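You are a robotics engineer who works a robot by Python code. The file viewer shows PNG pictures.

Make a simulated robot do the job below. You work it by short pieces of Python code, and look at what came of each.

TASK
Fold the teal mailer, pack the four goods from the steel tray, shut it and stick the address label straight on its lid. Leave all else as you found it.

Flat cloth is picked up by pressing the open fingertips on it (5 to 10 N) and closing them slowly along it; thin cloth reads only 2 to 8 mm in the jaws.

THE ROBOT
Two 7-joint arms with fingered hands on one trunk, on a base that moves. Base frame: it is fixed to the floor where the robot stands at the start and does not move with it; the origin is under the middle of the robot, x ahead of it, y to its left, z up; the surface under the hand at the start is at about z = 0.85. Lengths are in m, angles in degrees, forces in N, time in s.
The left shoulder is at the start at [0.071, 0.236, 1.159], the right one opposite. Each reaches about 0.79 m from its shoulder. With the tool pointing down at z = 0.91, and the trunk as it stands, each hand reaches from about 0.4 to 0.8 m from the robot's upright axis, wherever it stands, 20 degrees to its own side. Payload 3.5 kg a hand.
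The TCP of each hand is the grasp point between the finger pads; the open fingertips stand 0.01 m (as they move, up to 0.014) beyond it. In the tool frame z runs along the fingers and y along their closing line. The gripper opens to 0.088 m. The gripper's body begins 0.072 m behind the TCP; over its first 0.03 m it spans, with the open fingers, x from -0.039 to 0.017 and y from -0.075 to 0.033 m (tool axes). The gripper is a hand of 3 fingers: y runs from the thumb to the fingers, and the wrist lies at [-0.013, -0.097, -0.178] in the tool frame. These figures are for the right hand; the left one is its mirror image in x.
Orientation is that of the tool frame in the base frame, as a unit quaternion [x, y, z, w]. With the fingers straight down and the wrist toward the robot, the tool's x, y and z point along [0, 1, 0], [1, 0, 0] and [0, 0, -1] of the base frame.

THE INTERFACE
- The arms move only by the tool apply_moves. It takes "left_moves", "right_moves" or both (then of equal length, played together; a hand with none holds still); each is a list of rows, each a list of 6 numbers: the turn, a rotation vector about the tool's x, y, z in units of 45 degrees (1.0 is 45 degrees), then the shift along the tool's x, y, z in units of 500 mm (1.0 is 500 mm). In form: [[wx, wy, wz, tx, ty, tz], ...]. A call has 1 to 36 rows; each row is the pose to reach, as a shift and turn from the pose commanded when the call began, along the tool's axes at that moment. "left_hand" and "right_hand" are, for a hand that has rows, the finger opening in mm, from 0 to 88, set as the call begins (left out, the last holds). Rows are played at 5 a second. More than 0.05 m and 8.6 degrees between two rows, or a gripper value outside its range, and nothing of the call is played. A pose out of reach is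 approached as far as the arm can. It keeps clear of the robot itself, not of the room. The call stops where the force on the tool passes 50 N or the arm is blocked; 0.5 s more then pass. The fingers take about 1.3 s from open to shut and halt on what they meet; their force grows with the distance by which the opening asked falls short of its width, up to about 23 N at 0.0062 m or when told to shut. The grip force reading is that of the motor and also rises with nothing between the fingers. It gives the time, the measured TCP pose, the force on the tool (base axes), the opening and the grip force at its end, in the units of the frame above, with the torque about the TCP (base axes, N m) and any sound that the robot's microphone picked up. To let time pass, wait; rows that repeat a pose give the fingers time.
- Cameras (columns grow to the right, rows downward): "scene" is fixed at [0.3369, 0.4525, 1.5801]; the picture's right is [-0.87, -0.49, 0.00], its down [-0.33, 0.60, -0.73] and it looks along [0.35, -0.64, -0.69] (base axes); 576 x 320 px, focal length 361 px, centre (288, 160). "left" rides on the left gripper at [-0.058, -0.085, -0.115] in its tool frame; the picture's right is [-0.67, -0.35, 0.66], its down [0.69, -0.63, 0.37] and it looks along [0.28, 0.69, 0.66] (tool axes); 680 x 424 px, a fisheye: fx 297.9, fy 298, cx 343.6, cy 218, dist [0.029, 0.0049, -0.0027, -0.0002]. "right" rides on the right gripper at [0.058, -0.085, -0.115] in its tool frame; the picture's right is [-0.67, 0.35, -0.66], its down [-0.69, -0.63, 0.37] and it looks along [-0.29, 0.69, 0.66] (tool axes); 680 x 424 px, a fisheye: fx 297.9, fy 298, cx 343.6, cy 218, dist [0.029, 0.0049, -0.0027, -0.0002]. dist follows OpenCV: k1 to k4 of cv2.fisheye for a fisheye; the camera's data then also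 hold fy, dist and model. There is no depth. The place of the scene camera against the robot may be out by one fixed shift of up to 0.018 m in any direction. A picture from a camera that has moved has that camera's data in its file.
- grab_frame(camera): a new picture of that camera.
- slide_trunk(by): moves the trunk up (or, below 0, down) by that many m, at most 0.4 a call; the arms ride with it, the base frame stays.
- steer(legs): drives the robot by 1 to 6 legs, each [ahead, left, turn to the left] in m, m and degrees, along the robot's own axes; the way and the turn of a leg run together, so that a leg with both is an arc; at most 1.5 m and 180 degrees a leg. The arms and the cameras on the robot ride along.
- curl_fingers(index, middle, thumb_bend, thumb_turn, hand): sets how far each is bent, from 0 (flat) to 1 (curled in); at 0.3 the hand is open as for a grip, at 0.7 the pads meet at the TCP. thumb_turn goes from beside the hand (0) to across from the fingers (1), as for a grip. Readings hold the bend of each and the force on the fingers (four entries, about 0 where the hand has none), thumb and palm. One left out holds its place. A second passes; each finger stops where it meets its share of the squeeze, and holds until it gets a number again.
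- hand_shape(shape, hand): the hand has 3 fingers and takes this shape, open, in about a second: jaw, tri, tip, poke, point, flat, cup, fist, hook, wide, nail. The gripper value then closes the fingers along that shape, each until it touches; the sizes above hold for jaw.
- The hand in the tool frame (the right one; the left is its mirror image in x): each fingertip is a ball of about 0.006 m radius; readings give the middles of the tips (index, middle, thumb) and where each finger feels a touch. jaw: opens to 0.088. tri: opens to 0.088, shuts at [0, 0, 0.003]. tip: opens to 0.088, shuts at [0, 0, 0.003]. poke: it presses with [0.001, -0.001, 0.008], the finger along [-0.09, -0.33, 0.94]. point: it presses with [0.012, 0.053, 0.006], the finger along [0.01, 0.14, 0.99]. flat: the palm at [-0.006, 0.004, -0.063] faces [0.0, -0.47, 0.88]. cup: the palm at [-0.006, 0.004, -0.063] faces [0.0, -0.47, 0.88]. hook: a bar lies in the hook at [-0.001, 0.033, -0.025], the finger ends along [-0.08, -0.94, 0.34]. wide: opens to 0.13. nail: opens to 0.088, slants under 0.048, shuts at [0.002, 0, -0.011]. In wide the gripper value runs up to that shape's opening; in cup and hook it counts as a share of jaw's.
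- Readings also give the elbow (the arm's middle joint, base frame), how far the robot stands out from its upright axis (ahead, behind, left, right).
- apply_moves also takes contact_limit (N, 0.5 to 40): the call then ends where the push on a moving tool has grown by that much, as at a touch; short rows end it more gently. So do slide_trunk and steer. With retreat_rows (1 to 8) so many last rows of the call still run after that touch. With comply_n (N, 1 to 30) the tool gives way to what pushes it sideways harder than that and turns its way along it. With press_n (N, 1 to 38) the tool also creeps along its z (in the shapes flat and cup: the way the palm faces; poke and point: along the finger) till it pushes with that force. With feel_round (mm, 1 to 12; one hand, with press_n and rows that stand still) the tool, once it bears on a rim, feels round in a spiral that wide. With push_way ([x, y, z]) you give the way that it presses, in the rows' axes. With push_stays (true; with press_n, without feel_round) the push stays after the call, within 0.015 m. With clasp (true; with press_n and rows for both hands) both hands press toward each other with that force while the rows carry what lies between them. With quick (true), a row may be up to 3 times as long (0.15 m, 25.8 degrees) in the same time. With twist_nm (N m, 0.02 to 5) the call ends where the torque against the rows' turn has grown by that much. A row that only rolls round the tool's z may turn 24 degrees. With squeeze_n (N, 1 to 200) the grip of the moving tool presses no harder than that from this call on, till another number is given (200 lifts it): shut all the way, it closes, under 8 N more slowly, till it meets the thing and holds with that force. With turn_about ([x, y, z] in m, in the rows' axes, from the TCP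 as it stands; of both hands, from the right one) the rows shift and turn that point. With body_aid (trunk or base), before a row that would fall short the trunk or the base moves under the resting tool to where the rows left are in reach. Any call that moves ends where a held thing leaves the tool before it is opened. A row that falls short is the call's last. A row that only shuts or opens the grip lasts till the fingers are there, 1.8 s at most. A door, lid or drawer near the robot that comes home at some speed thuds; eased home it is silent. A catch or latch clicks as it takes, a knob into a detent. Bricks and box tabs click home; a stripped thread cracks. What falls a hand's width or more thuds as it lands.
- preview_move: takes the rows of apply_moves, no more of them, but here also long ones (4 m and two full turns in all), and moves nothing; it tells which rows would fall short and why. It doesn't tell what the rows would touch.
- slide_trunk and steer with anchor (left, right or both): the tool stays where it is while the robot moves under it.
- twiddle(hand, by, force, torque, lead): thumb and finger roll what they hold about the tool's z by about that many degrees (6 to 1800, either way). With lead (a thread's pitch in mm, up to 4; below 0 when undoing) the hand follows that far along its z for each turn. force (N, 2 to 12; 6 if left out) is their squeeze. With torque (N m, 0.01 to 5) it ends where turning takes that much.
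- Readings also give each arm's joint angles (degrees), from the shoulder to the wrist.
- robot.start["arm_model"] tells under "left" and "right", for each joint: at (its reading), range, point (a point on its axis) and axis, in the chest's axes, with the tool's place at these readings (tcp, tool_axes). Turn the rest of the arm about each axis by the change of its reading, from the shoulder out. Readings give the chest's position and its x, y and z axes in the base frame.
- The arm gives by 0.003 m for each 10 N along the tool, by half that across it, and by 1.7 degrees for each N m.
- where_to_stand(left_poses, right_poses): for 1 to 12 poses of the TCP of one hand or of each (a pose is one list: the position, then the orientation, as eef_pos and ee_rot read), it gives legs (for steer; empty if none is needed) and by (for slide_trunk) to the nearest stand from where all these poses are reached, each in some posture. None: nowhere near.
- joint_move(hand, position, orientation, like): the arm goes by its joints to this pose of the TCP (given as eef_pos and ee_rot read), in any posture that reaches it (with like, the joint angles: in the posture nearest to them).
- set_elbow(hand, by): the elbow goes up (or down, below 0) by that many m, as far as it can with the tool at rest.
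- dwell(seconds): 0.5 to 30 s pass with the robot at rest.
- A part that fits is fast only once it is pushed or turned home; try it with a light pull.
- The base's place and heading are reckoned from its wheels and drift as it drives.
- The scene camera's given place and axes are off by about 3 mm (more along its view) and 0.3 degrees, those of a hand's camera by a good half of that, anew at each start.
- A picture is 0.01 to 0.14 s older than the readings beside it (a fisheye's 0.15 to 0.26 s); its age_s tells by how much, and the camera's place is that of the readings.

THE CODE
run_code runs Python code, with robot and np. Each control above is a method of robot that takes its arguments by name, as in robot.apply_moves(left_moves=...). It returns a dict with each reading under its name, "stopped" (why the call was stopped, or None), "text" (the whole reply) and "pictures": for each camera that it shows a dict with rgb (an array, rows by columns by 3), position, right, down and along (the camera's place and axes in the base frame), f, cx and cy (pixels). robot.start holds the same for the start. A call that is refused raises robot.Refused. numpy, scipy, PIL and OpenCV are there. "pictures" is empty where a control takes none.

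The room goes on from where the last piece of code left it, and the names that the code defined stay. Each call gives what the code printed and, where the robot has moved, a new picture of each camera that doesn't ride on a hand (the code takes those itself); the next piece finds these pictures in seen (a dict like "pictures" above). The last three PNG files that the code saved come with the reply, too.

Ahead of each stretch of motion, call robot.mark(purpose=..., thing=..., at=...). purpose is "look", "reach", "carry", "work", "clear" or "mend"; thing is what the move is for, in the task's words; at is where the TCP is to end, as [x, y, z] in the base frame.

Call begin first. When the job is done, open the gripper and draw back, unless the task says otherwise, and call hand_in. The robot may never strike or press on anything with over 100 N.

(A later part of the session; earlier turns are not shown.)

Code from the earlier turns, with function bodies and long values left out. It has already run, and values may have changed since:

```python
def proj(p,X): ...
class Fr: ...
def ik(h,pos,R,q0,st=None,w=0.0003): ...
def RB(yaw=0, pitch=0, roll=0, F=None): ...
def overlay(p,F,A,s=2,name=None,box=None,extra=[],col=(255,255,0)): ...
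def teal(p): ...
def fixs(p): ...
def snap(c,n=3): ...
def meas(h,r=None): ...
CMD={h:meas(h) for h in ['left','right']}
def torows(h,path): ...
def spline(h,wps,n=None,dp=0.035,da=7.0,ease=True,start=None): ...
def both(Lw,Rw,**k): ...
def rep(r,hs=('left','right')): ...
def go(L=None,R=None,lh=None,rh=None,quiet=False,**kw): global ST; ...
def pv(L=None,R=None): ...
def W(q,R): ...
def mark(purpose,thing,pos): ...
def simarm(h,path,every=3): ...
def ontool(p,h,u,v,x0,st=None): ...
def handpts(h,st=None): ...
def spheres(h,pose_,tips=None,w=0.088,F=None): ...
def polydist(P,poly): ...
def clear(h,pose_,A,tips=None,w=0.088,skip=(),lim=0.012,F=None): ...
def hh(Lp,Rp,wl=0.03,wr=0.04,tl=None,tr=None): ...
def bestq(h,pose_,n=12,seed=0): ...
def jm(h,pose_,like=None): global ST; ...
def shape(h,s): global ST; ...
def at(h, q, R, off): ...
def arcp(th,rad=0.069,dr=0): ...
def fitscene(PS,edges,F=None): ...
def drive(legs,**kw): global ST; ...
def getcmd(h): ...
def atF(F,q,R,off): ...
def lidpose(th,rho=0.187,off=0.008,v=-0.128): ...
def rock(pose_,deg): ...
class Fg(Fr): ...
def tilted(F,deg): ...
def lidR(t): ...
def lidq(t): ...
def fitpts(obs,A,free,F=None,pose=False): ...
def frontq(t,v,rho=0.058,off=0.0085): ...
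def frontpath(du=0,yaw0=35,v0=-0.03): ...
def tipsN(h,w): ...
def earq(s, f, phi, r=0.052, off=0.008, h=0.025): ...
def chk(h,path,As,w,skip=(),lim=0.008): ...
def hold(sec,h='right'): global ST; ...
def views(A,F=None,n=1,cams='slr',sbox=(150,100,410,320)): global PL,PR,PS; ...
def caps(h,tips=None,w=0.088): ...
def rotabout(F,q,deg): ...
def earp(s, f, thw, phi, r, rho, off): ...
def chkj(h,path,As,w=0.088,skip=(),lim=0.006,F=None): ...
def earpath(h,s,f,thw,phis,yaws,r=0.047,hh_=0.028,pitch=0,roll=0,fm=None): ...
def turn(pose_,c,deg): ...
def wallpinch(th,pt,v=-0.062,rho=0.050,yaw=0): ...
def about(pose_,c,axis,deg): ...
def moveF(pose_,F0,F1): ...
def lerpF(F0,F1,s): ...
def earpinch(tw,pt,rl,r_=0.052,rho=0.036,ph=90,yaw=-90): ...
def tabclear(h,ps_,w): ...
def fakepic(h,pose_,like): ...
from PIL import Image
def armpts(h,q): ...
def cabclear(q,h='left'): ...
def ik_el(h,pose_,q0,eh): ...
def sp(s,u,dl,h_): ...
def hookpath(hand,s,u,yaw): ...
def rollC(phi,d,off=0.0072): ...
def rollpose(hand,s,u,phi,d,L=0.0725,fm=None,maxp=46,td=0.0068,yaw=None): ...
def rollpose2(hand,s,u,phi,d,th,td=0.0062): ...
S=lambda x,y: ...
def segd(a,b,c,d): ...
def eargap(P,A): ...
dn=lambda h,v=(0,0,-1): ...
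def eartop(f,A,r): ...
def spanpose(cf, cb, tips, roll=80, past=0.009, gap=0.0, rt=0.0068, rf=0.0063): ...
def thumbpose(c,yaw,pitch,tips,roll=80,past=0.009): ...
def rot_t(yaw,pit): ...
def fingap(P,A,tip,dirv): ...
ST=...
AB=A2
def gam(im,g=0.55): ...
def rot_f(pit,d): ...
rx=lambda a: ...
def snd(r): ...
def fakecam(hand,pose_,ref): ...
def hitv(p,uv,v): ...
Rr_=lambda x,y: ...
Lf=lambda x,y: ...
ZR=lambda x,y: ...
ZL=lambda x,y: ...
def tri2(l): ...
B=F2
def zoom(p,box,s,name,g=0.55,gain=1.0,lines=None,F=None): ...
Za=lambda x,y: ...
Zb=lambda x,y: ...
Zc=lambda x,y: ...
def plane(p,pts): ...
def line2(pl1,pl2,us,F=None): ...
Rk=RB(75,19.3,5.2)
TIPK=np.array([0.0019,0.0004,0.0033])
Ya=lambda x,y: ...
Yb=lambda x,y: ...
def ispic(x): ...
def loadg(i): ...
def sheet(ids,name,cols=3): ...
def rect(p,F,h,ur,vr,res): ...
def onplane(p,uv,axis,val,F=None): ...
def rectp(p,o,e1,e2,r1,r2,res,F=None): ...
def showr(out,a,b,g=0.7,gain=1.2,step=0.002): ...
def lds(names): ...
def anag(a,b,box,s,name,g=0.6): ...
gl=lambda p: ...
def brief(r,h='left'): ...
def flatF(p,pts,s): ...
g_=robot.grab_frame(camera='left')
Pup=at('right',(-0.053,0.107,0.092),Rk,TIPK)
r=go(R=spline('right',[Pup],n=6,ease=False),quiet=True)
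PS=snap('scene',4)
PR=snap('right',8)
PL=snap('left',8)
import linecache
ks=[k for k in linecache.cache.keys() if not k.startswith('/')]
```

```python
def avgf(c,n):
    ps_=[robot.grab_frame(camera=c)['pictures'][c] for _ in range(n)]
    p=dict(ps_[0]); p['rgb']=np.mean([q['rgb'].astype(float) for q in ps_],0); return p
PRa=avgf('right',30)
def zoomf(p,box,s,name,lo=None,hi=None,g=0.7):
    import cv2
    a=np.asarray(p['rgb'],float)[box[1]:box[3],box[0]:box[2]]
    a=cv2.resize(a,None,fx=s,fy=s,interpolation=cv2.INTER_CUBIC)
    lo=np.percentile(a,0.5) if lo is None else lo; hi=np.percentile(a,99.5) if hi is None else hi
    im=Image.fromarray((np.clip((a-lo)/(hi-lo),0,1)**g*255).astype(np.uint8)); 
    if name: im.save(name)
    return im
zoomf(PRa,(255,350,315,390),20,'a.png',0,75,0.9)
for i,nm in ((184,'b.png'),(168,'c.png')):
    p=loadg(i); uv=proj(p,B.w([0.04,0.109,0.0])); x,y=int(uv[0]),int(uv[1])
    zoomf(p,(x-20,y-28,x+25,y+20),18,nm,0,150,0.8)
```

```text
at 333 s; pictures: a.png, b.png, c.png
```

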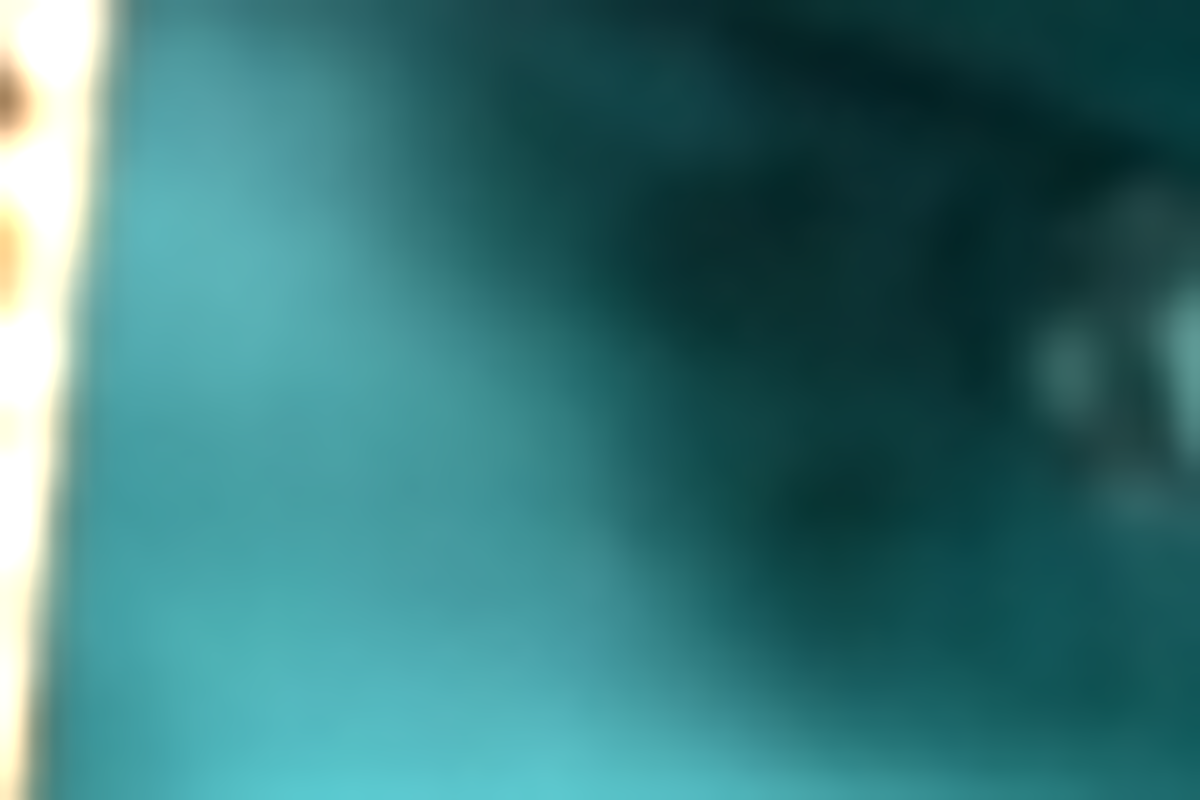

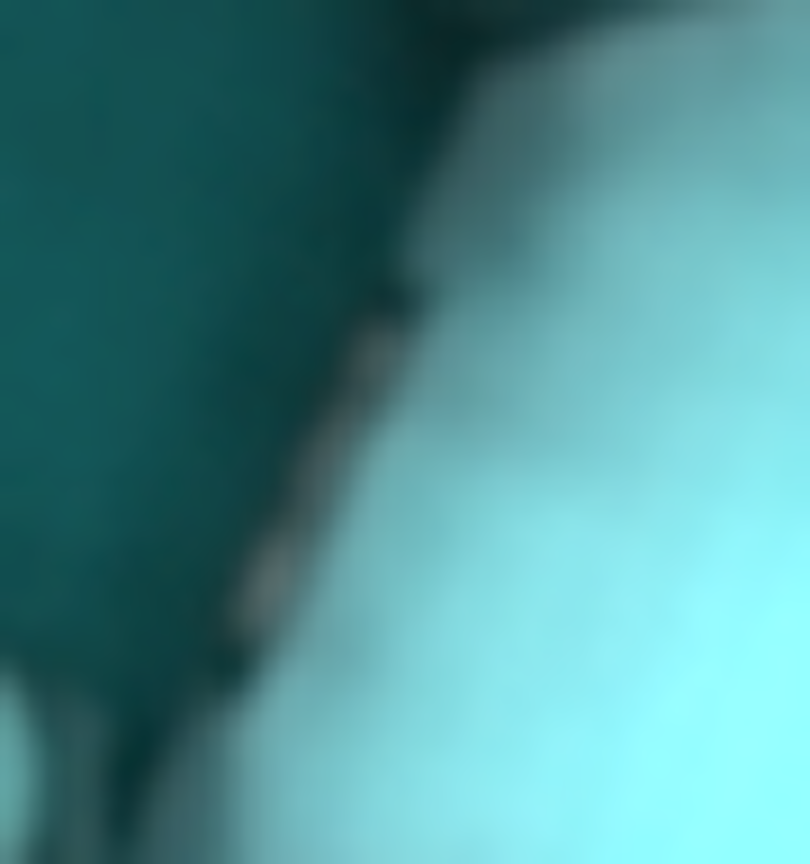

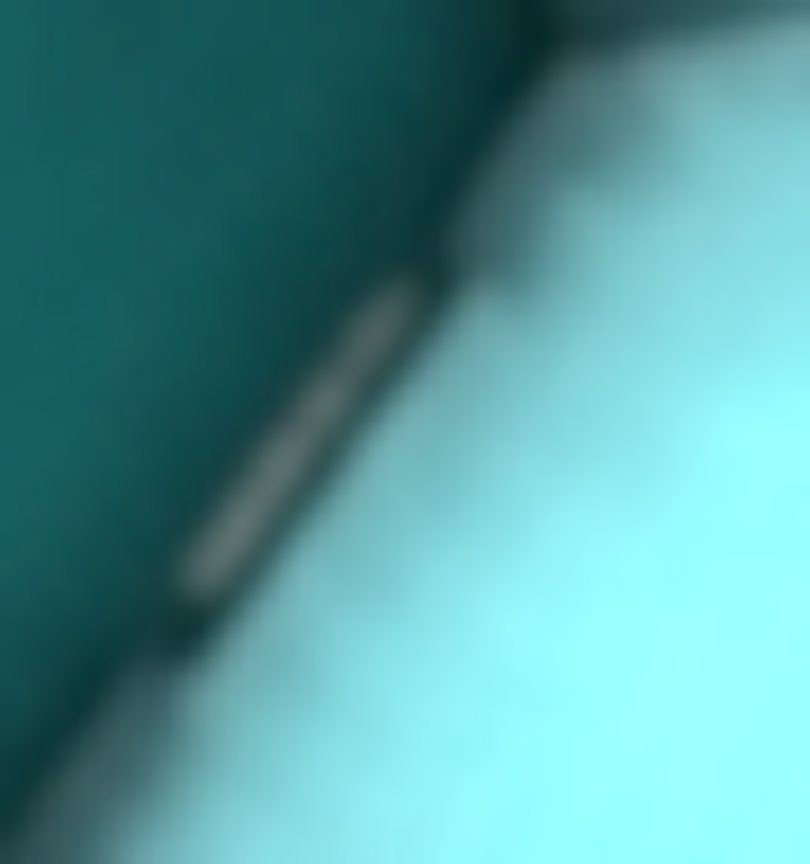

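```python
def showf(out,a,b,hi=70,g=0.8,step=0.002):
    return showr(np.clip(out/hi,0,1)*255,a,b,g,1,step)
ims=[showf(*rectp(p,(0,0,0.0005),(1,0,0),(0,1,0),(-0.05,0.01),(0.100,0.120),0.00005)) for p in (loadg(195),PRa)]
S_=Image.new('RGB',(1200,800))
for k,im in enumerate(ims): S_.paste(im,(0,k*400))
S_.save('a.png'); print(B.l(PRa['position']),B.l(loadg(195)['position']))
```

```text
[-0.12788802 -0.0017705   0.1789    ] [-0.13713261  0.01336349  0.1803    ]
at 333 s; pictures: a.png
```

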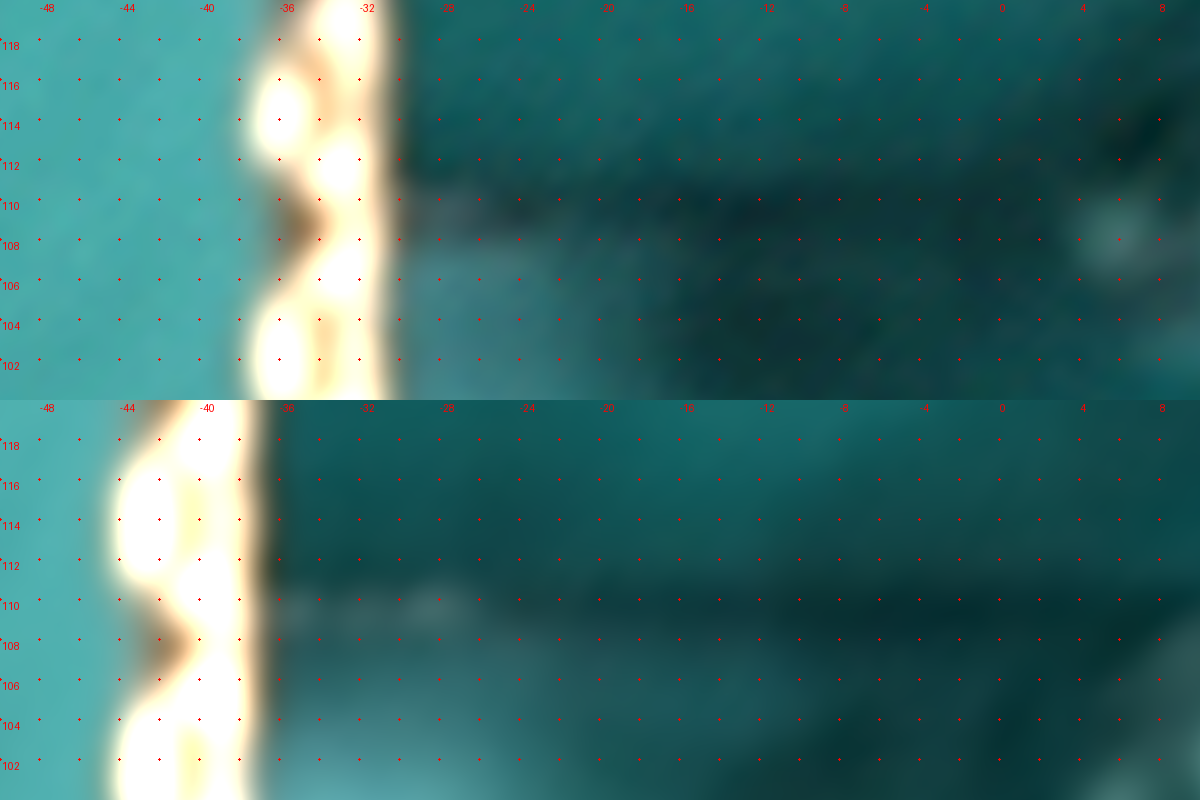

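```python
Wa=lambda x,y:(215+x/5-0.5,235+y/5-0.5)
for nm,pts,h in (('floor back crease',[Wa(772,725),Wa(781,830),Wa(790,940)],0.001),('lid crease',[Wa(1070,575),Wa(1105,760),Wa(1148,940)],0.069),('front top inner',[Wa(280,200),Wa(240,530),Wa(190,930)],0.069),('front bottom outer',[Wa(25,390),Wa(5,470)],-0.002)):
    print(nm,[onplane(PR,x,2,h).round(4).tolist() for x in pts])
a1=showf(*rectp(PRa,(0,0,0.001),(1,0,0),(0,1,0),(0.04,0.11),(0.05,0.13),0.00012),hi=90,step=0.005)
a2=showf(*rectp(PRa,(0,0,0.069),(1,0,0),(0,1,0),(0.04,0.11),(0.05,0.13),0.00012),hi=90,step=0.005)
S_=Image.new('RGB',(1170,667)); S_.paste(a1,(0,0)); S_.paste(a2,(585,0)); S_.save('a.png')
PSa=snap('scene',20)
a1=showf(*rectp(PSa,(0,0,0.001),(0,-1,0),(1,0,0),(-0.13,0.13),(0.02,0.12),0.00022),hi=110,step=0.01)
a2=showf(*rectp(PSa,(0,0,0.069),(0,-1,0),(1,0,0),(-0.13,0.13),(0.02,0.12),0.00022),hi=110,step=0.01)
S_=Image.new('RGB',(1182,910)); S_.paste(a1,(0,0)); S_.paste(a2,(0,455)); S_.save('b.png')
```

```text
floor back crease [[0.0752, 0.1055, 0.001], [0.0743, 0.0844, 0.001], [0.0733, 0.0635, 0.001]]
lid crease [[0.0746, 0.1058, 0.069], [0.071, 0.0722, 0.069], [0.0712, 0.0435, 0.069]]
front top inner [[-0.0722, 0.1067, 0.069], [-0.0715, 0.0662, 0.069], [-0.0722, 0.0288, 0.069]]
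front bottom outer [[-0.0727, 0.1176, -0.002], [-0.0726, 0.104, -0.002]]
at 333 s; pictures: a.png, b.png
```

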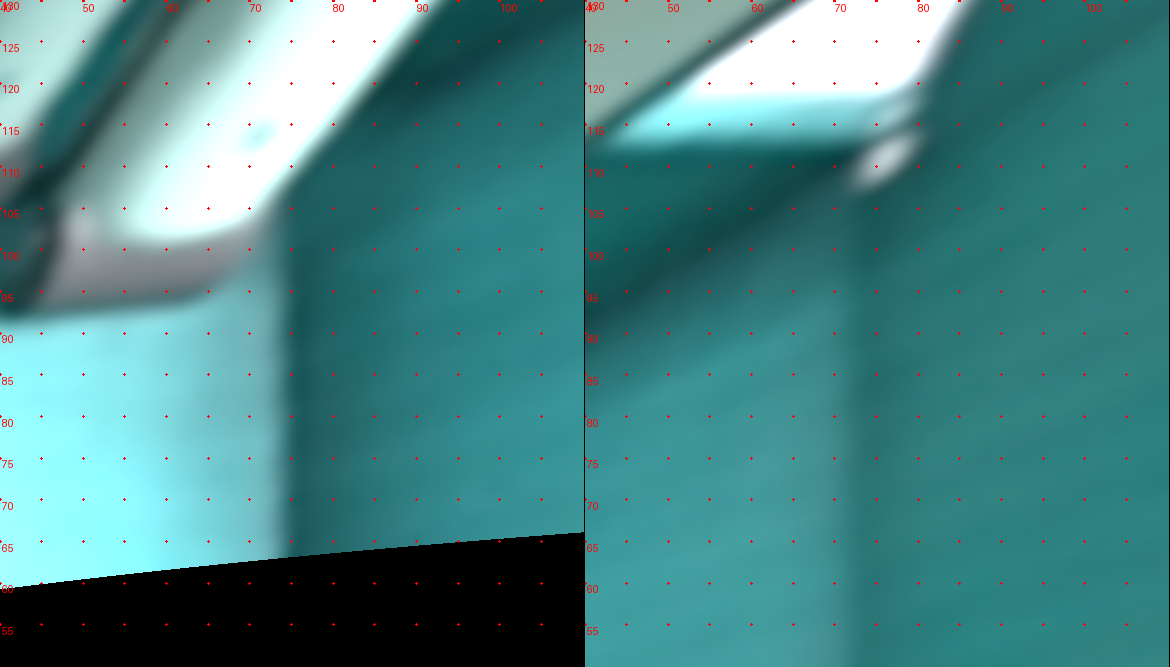

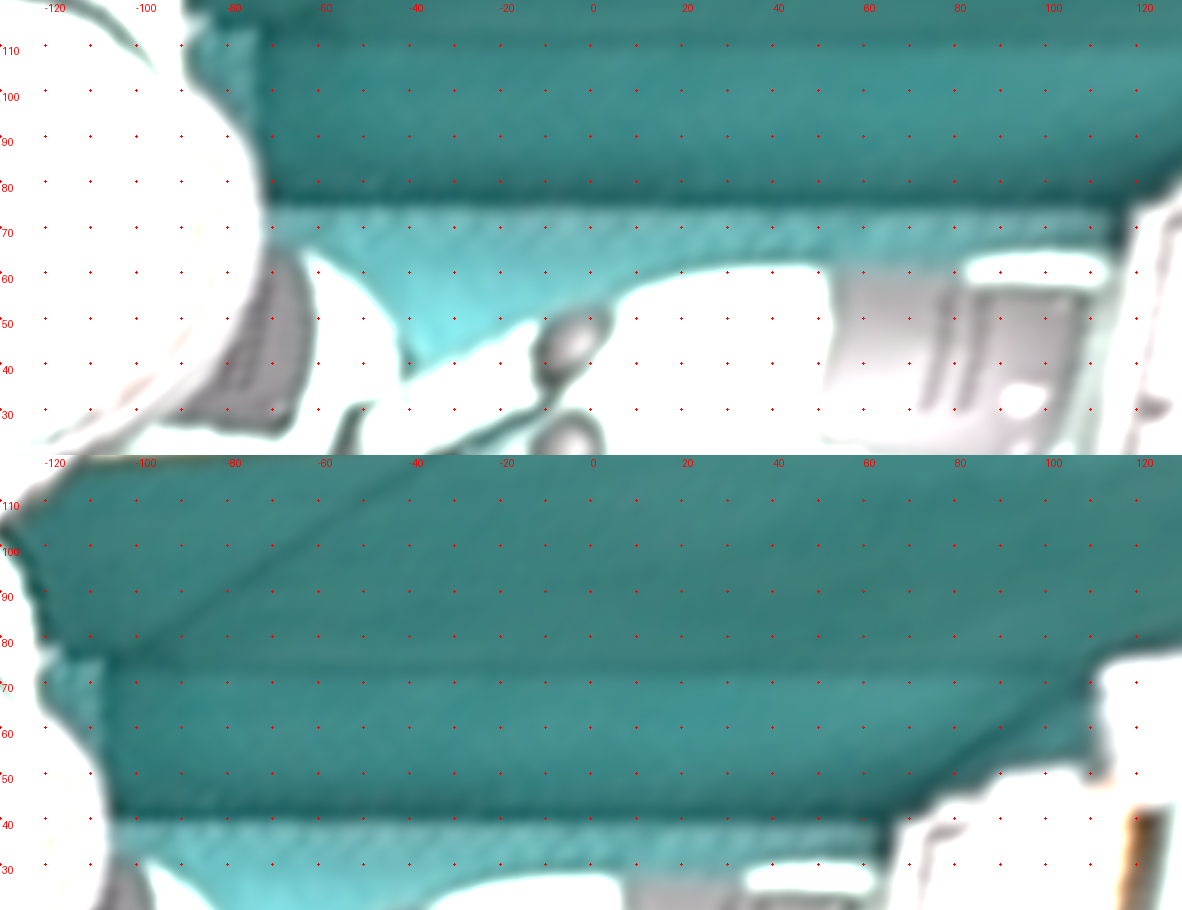

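```python
B=Fr(B.w([0.0012,0.0,0]),B.yaw); AB.update(back=91,front=89,lid=13,cL=74,iL=180)
CMD['right']=(Pup[0],Rk)
tipsR=np.array(ST['right_fingertips'])
Rb=RB(72,19,-38)
Pb0=at('right',(0.058,0.012,0.061),Rb,TIPK); Pb1=at('right',(0.0685,0.012,0.060),Rb,TIPK)
wm=at('right',(-0.02,0.035,0.088),RB(74,19,-12),TIPK)
pathR=spline('right',[wm,Pb0])
Pq2=(B.w([-0.002,0.1140,0.0225]),RB(-90,4,25))
pathL=spline('left',[Pq2],n=len(pathR))
for a_,b_ in zip(pathL,pathR): print(hh(a_,b_,0.025,0.0,tr=tipsR),clear('right',b_,AB,tips=tipsR,w=0.0,lim=0.008))
print(hh(Pq2,Pb1,0.01,0.0,tr=tipsR),clear('right',Pb1,AB,tips=tipsR,w=0.0,lim=0.008),clear('left',Pq2,AB,w=0.015,lim=0.008,skip=('iL',)))
simarm('right',pathR+[Pb1],every=3); simarm('left',pathL,every=10)
pv(L=pathL,R=pathR);
```

```text
(8, 'palm', 'f0b') {}
(12, 'palm', 'f0b') {}
(24, 'palm', 'f0b') {}
(31, 'f1a', 'f0b') {}
(36, 'f1a', 'f0b') {}
(42, 'f1a', 'f0a') {}
(47, 'f1a', 'f0a') {}
(51, 'f1a', 'f0a') {}
(53, 'f1a', 'f0a') {'front/cam': 4, 'back/f0b': 8, 'lid/f1a': 6, 'lid/f1b': 7, 'lid/f0b': 7}
(59, 'f1a', 'f0a') {'front/cam': -2, 'back/f0b': -3, 'back/f0tip': -2, 'lid/f1a': -4, 'lid/f1b': -3, 'lid/f1tip': 2, 'lid/f0a': 4, 'lid/f0b': -3, 'lid/f0tip': -1} {'feL/f0tip': 2, 'beL/f0tip': 4, 'beL/f1b': 3, 'beL/f1tip': -6, 'sL/thtip': 6}
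0 [ 48.  28. -29. 104.  99. -81.  -3.] 0.0 0.0 elbow [-0.26 -0.24  0.11] wrist [-0.07 -0.06  0.23]
3 [ 42.  31. -24. 109.  88. -77. -11.] 0.0 0.0 elbow [-0.29 -0.26  0.1 ] wrist [-0.09 -0.1   0.23]
6 [ 38.  27. -22. 107.  69. -67. -22.] 0.0 0.0 elbow [-0.3  -0.24  0.08] wrist [-0.09 -0.1   0.2 ]
9 [ 38.  23. -23. 101.  59. -58. -31.] 0.0 0.0 elbow [-0.3  -0.23  0.07] wrist [-0.07 -0.09  0.17]
0 [ 62.  46. -59.  99.  90. -57. -17.] 0.0 0.0 elbow [-0.16  0.48  0.19] wrist [-0.02  0.22  0.18]
8 [ 57.  47. -56. 109.  70. -55.  -6.] 0.0 0.0 elbow [-0.17  0.49  0.18] wrist [-0.07  0.22  0.18]
preview: every row is in reach
left fingertips at the last pose, as now bent (base frame): [[0.567, 0.077, 0.871], [0.579, 0.075, 0.877], [0.578, 0.115, 0.87]]
right fingertips at the last pose, as now bent (base frame): [[0.613, -0.018, 0.913], [0.59, -0.023, 0.949], [0.585, -0.016, 0.938]]
at 333 s; pictures: scene
```

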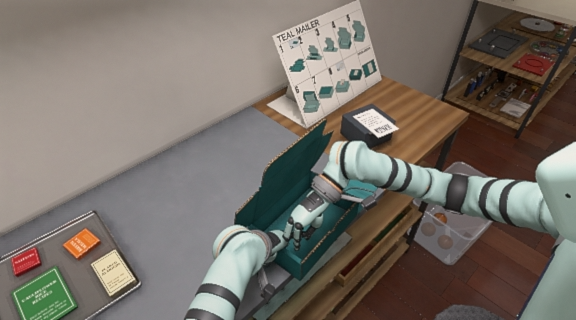

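```python
for yaw,pit,rol in [(72,5,-38),(72,5,-45),(85,5,-40),(95,5,-40),(60,10,-35),(45,15,-25),(30,25,-15),(15,30,-10),(95,0,-45)]:
    Rb=RB(yaw,pit,rol); Pb1=at('right',(0.0665,0.012,0.057),Rb,TIPK)
    print((yaw,pit,rol),hh(Pq2,Pb1,0.01,0.0,tr=tipsR)[0],clear('right',Pb1,AB,tips=tipsR,w=0.0,lim=0.012),ik('right',*Pb1,np.array(ST['right_joint angles'],float),ST)[0].round(0))
```

```text
(72, 5, -38) 48 {'back/f0a': 11, 'back/f0b': -1, 'back/f0tip': 0, 'lid/f1a': -3, 'lid/f1b': -2, 'lid/f1tip': 2, 'lid/f0a': 6, 'lid/f0b': 2, 'lid/f0tip': 4} [ 47.  29. -33. 101.  57. -69. -18.]
(72, 5, -45) 41 {'front/cam': 6, 'back/f0a': 12, 'back/f0b': -1, 'back/f0tip': 0, 'lid/f1a': 2, 'lid/f1b': 3, 'lid/f1tip': 7, 'lid/f0a': 9, 'lid/f0b': 3, 'lid/f0tip': 4} [ 44.  28. -34. 104.  48. -65. -19.]
(85, 5, -40) 51 {'back/f0b': 3, 'back/f0tip': 0, 'lid/f1a': 5, 'lid/f1b': 6, 'lid/f1tip': 7, 'lid/f0b': 5, 'lid/f0tip': 6} [ 47.  30. -30.  97.  72. -65. -40.]
(95, 5, -40) 56 {'back/f0b': 5, 'back/f0tip': 0, 'lid/f1a': 10, 'lid/f1b': 8, 'lid/f1tip': 10, 'lid/flange': 4, 'lid/wrist': 6, 'lid/f0b': 7, 'lid/f0tip': 7, 'tuck/wrist': 6, 'flR/wrist': 7} [ 47.  29. -26.  92.  86. -70. -55.]
(60, 10, -35) 54 {'back/f0a': 7, 'back/f0b': -4, 'back/f0tip': -2, 'lid/f1a': -7, 'lid/f1b': -8, 'lid/f1tip': -2, 'lid/palm': 9, 'lid/f0a': 0, 'lid/f0b': -2, 'lid/f0tip': 0} [ 45.  25. -32. 103.  46. -71.  -2.]
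(45, 15, -25) 69 {'back/f0a': 7, 'back/f0b': -8, 'back/f0tip': -6, 'lid/f1a': -9, 'lid/f1b': -5, 'lid/f1tip': -4, 'lid/palm': -3, 'lid/f0a': -9, 'lid/f0b': -8, 'lid/f0tip': -3} [ 44.  22. -29. 103.  41. -76.  15.]
(30, 25, -15) 58 {'back/f0a': 11, 'back/f0b': -6, 'back/f0tip': -6, 'lid/f1a': -9, 'lid/f1b': -6, 'lid/f1tip': -4, 'lid/palm': -2, 'lid/f0a': -9, 'lid/f0b': -6, 'lid/f0tip': -4} [ 37.  16. -25. 105.  29. -71.  26.]
(15, 30, -10) 33 {'back/f0b': -5, 'back/f0tip': -6, 'lid/f1a': -8, 'lid/f1b': -7, 'lid/f1tip': -5, 'lid/palm': 2, 'lid/f0a': -8, 'lid/f0b': -5, 'lid/f0tip': -4} [ 33.   9. -24. 106.  12. -72.  39.]
(95, 0, -45) 50 {'back/f0b': 5, 'back/f0tip': 0, 'lid/f0b': 8, 'lid/f0tip': 7} [ 47.  31. -30.  96.  79. -67. -55.]
at 333 s; pictures: none, as the robot has not moved
```

```python
Rb=RB(90,3,-42)
Pb0=at('right',(0.060,0.012,0.058),Rb,TIPK); Pb1=at('right',(0.0690,0.012,0.057),Rb,TIPK)
wm=at('right',(-0.02,0.035,0.088),RB(80,13,-13),TIPK)
pathR=spline('right',[wm,Pb0]); pathL=spline('left',[Pq2],n=len(pathR))
for a_,b_ in zip(pathL,pathR):
    c=clear('right',b_,AB,tips=tipsR,w=0.0,lim=0.005); x=hh(a_,b_,0.025,0.0,tr=tipsR)
    if c or x[0]<10: print(x,c)
mark('mend','teal mailer: push the back wall out from under the left wall top',Pb1[0])
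r=go(L=pathL,R=pathR,lh=13,quiet=True); brief(r)
r=go(L=[Pq2]*4,R=spline('right',[Pb1],n=3,ease=False)+[Pb1],lh=8,squeeze_n=5,quiet=True); brief(r); rep(r)
PS=snap('scene',8); PR=snap('right',6); PL=snap('left',6)
overlay(PR,B,AB,2,'b.png'); zoom(PL,(190,40,490,380),3.2,'c.png',0.7,1.3)
a1=showf(*rectp(PS,(0,0,0.001),(0,-1,0),(1,0,0),(-0.13,0.13),(0.04,0.10),0.00022),hi=110,step=0.01)
a2=showf(*rectp(PS,(0,0,0.069),(0,-1,0),(1,0,0),(-0.13,0.13),(0.04,0.10),0.00022),hi=110,step=0.01)
S_=Image.new('RGB',(1182,546)); S_.paste(a1,(0,0)); S_.paste(a2,(0,273)); S_.save('a.png')
```

```text
(9, 'palm', 'f0b') {}
t 336.1 w 0.0137 ff [0.0, 0.0, 0.1, 0.0, 0.0, 0.0] tips v [0.1011 0.1013 0.1268] F [-0.8 -0.1  0. ] | other F [ 0.2 -0.3  0.4] stop None
t 337.4 w 0.0109 ff [1.4, 0.8, 0.1, 0.0, 2.2, 0.0] tips v [0.1042 0.1051 0.1236] F [ 0.6 -0.1 -0.6] | other F [ 0.3 -0.1 -1.3] stop None
L tcp [-0.001   0.1144  0.0214] err [ 1.   0.4 -1.1] F [ 0.6 -0.1 -0.6] w 0.0109 g 5.9 ff [1.4, 0.8, 0.1, 0.0, 2.2, 0.0] 
   tips [[-0.0042, 0.1042, 0.0179], [0.009, 0.1051, 0.0235], [0.0, 0.1236, 0.0189]] q [57, 47, -57, 110, 69, -55, -5] elb [-0.17  0.49  0.18]
R tcp [0.0689 0.0087 0.06  ] err [ 0.7 -2.7 -0.7] F [ 0.3 -0.1 -1.3] w 0.0001 g 0.0 ff [0.2, 0.0, 0.1, 0.0, 0.1, 0.1] 
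   tips [[0.0693, 0.0088, 0.057], [0.0494, 0.0038, 0.0946], [0.0416, 0.0043, 0.0821]] q [45, 27, -25, 96, 76, -71, -49] elb [-0.27 -0.24  0.1 ]
t 337.4 | left_touch: [[-0.0052, 0.0058, 0.0027], [0.0094, 0.0055, 0.0011], [0.0001, -0.0045, 0.0019]] | right_touch: [[-0.0019, 0.002, 0.0072], -, -] | left joints allow a turn about the tool's z of: [280.0, -110.0] | right joints allow a turn about the tool's z of: [60.0, -280.0]
at 337 s; pictures: scene, b.png, c.png, a.png
```

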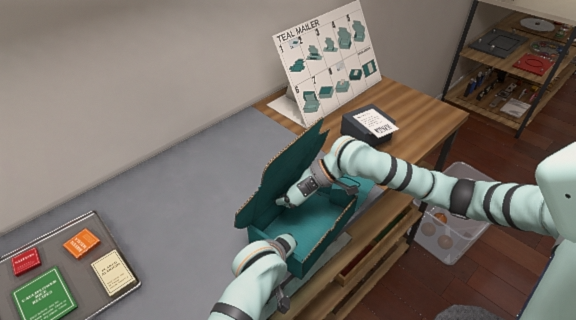

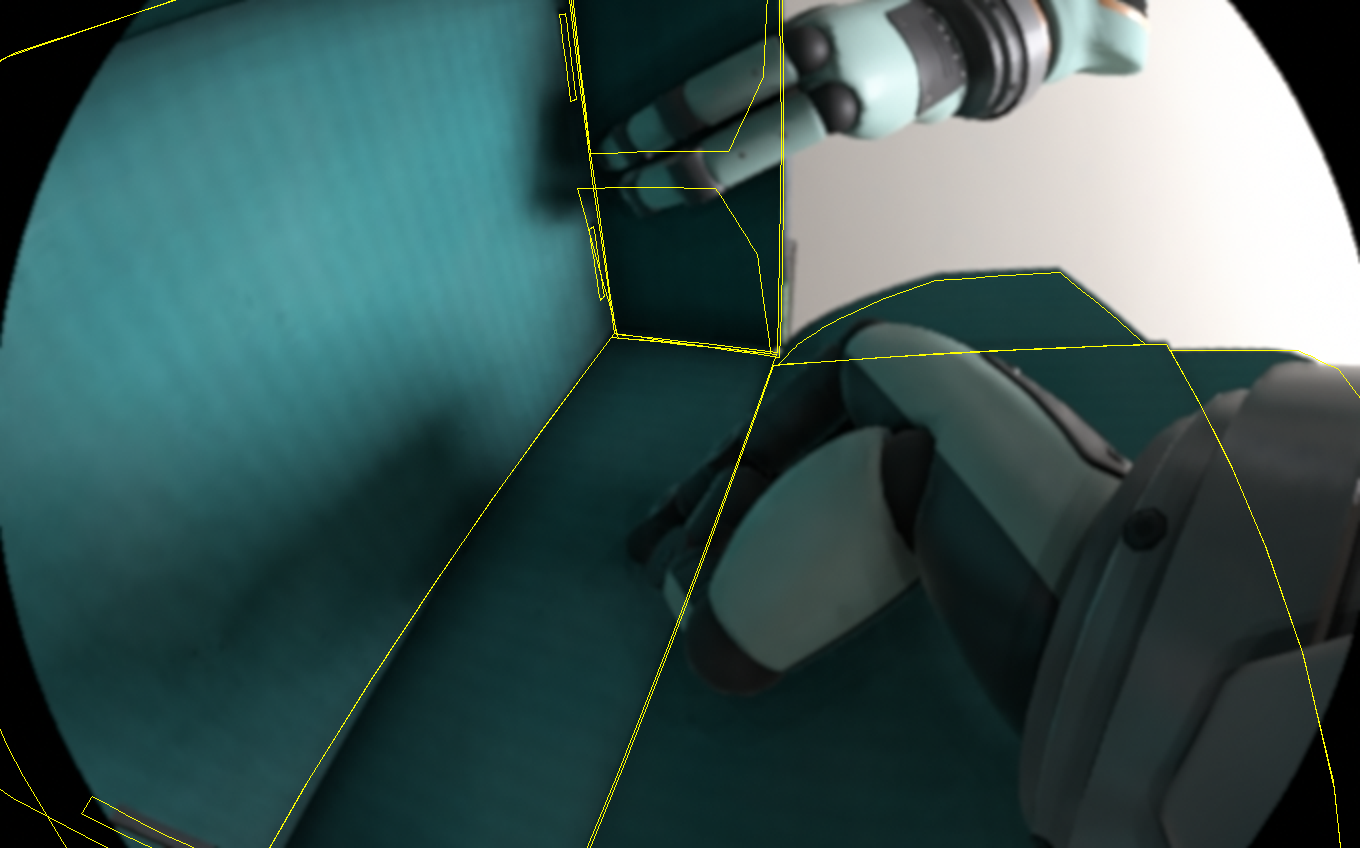

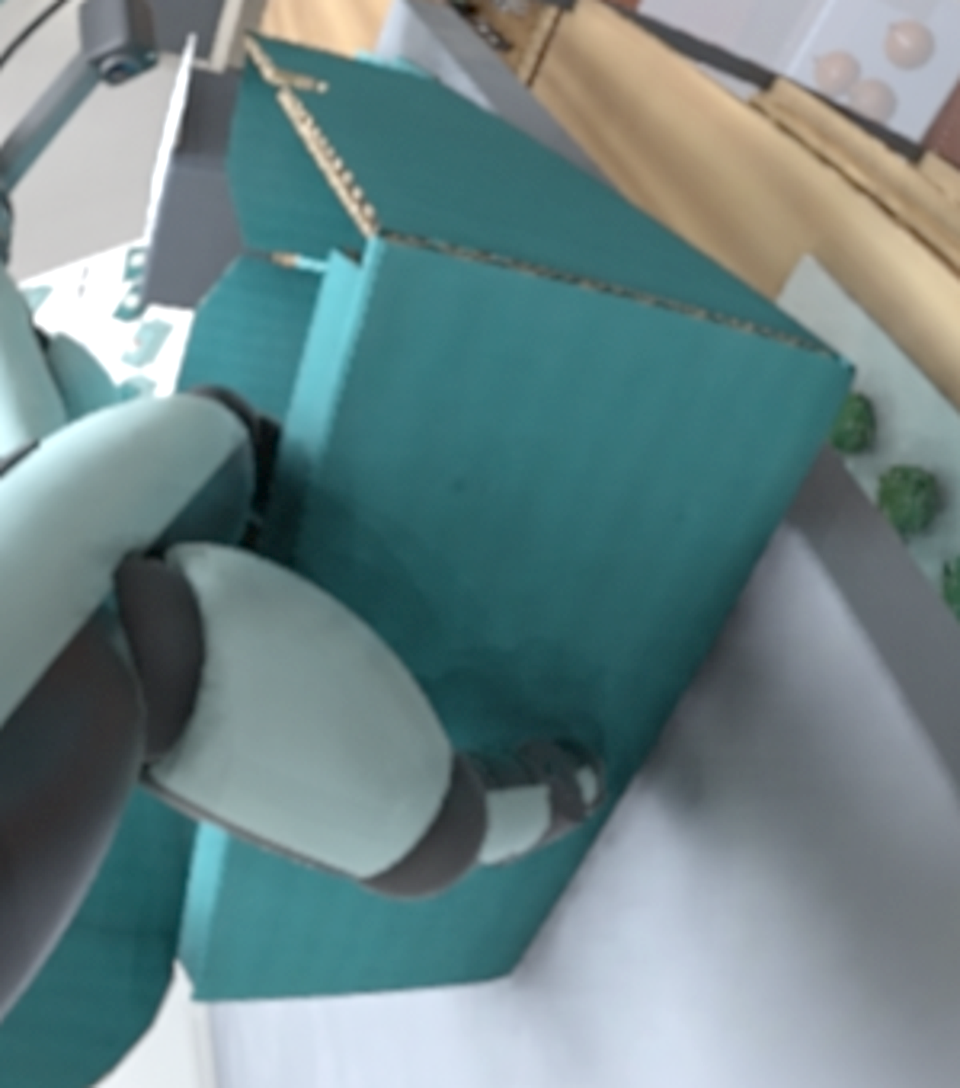

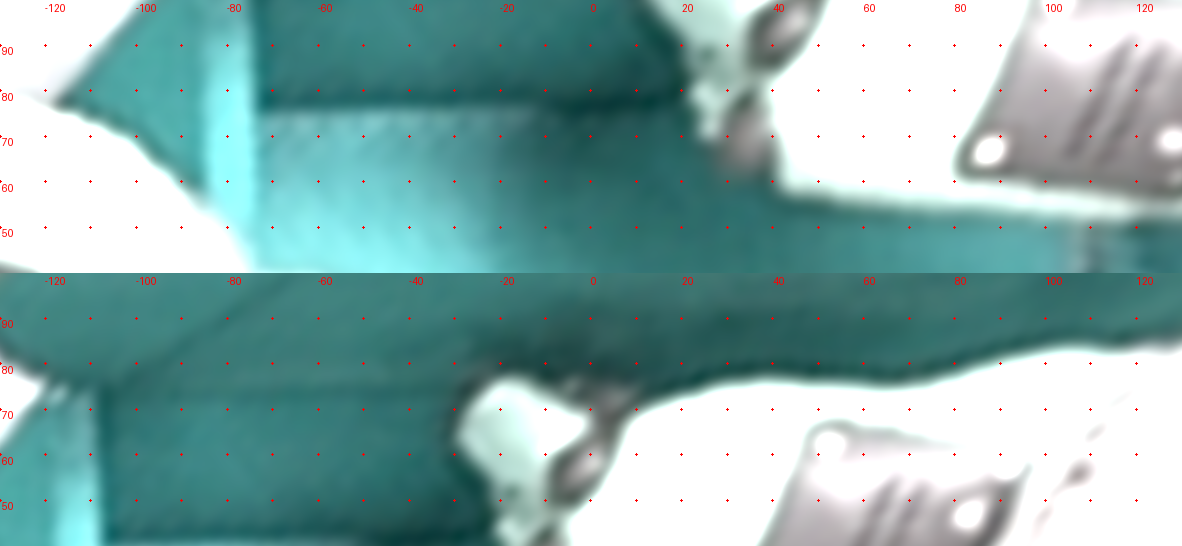

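```python
PRa=avgf('right',30); print(B.l(PRa['position']))
showf(*rectp(PRa,(0,0.109,0),(1,0,0),(0,0,1),(-0.075,0.085),(-0.012,0.085),0.00012),hi=75,g=0.75,step=0.005).save('a.png')
zoomf(PRa,(360,140,420,200),16,'b.png',0,90,0.7)
zoomf(PRa,(270,0,330,170),7,'c.png',0,70,0.7)
```

```text
[-0.05290545 -0.07809033  0.102     ]
at 337 s; pictures: a.png, b.png, c.png
```

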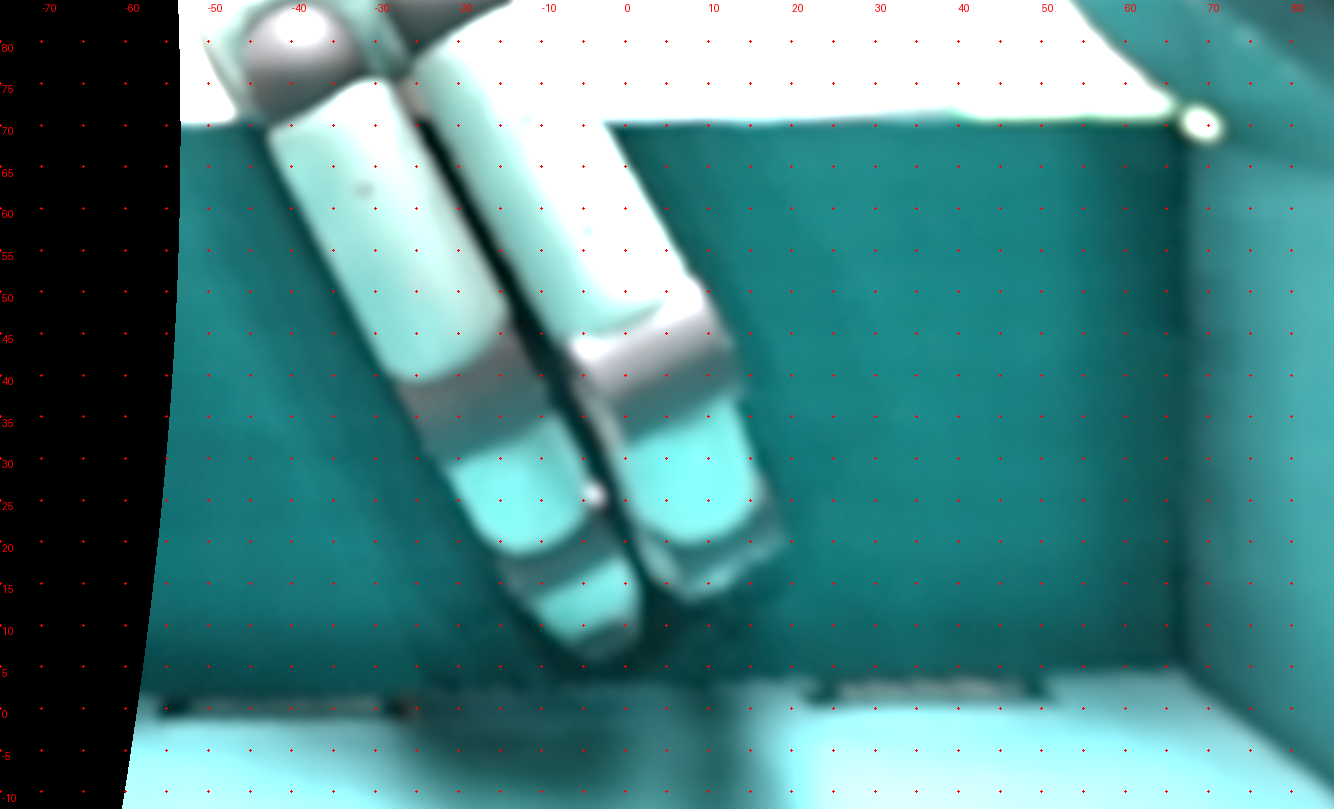

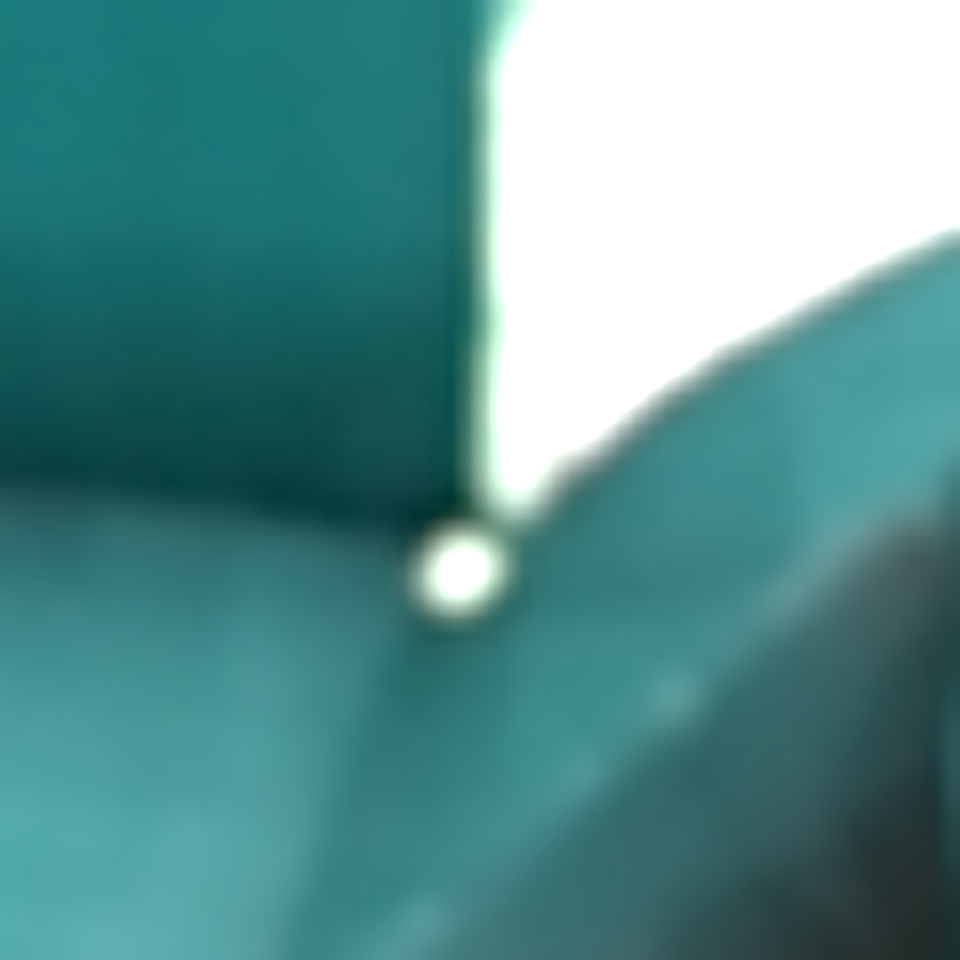

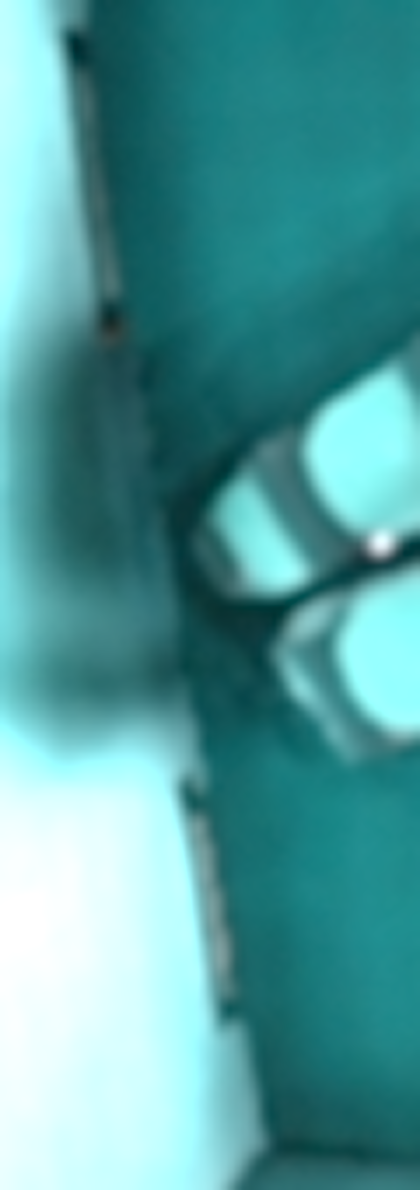

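```python
Pb2=at('right',(0.0665,0.048,0.057),Rb,TIPK); Pb3=at('right',(0.0722,0.048,0.057),Rb,TIPK)
Pq3=(B.w([-0.002,0.1140,0.0175]),RB(-90,4,25))
print(hh(Pq3,Pb2,0.01,0.0,tr=tipsR),hh(Pq3,Pb3,0.01,0.0,tr=tipsR))
mark('work','teal mailer: hold the left wall top down',Pq3[0])
r=go(L=[Pq2]*6,press_n=8,push_way=dn('left'),push_stays=True,quiet=True); brief(r); print(B.l(meas('left',r)[0]))
mark('mend','teal mailer: push the back wall out from under the left wall top',Pb3[0])
wa=at('right',(0.0655,0.02,0.057),Rb,TIPK)
r=go(R=spline('right',[wa,Pb2],n=3,ease=False)+spline('right',[Pb3],n=3,ease=False,start=Pb2)+[Pb3],quiet=True); brief(r,'right'); rep(r)
def lean(PS_,name):
    a1=showf(*rectp(PS_,(0,0,0.001),(0,-1,0),(1,0,0),(-0.13,0.13),(0.05,0.10),0.00022),hi=110,step=0.01)
    a2=showf(*rectp(PS_,(0,0,0.069),(0,-1,0),(1,0,0),(-0.13,0.13),(0.05,0.10),0.00022),hi=110,step=0.01)
    S_=Image.new('RGB',(1182,456)); S_.paste(a1,(0,0)); S_.paste(a2,(0,228)); S_.save(name)
PRa=avgf('right',12)
showf(*rectp(PRa,(0,0.109,0),(1,0,0),(0,0,1),(-0.075,0.085),(-0.012,0.085),0.00012),hi=75,g=0.75,step=0.005).save('b.png')
lean(snap('scene',8),'a.png')
```

```text
(26, 'f1a', 'f0a') (31, 'f1a', 'f0a')
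t 339.1 w 0.0092 ff [1.3, 0.9, 0.1, 0.0, 2.0, 1.2] tips v [0.1028 0.103  0.1222] F [-0.1  0.4  4.1] | other F [-0.8  0.3 -0.1] stop None
[-0.00105786  0.11309594  0.018     ]
t 340.8 w 0.0001 ff [1.0, 0.0, 0.1, 0.0, 0.0, 0.0] tips v [0.0474 0.0415 0.042 ] F [0.3 0.7 0.3] | other F [ 1.  -0.4  7.6] stop None
L tcp [-0.0024  0.115   0.015 ] err [-1.3  1.9 -3. ] F [ 1.  -0.4  7.6] w 0.0096 g 5.3 ff [2.1, 1.2, 0.1, 0.1, 4.3, 3.3] 
   tips [[-0.0052, 0.1059, 0.0111], [0.0074, 0.1055, 0.0189], [-0.0014, 0.1241, 0.0125]] q [56, 47, -57, 109, 68, -54, -6] elb [-0.18  0.49  0.17]
R tcp [0.071  0.0464 0.0593] err [-0.4 -1.  -1.4] F [0.3 0.7 0.3] w 0.0001 g 0.1 ff [1.0, 0.0, 0.1, 0.0, 0.0, 0.0] 
   tips [[0.0717, 0.0474, 0.0558], [0.0515, 0.0415, 0.0939], [0.0438, 0.042, 0.0814]] q [48, 23, -28, 94, 71, -70, -46] elb [-0.26 -0.22  0.1 ]
t 340.8 | left_touch: [[-0.0042, 0.005, 0.0017], [0.0101, 0.0047, 0.0014], [0.0001, -0.0043, 0.0018]] | right_touch: [[-0.0005, 0.0033, 0.0087], -, -] | right joints allow a turn about the tool's z of: [60.0, -170.0]
at 341 s; pictures: scene, b.png, a.png
```

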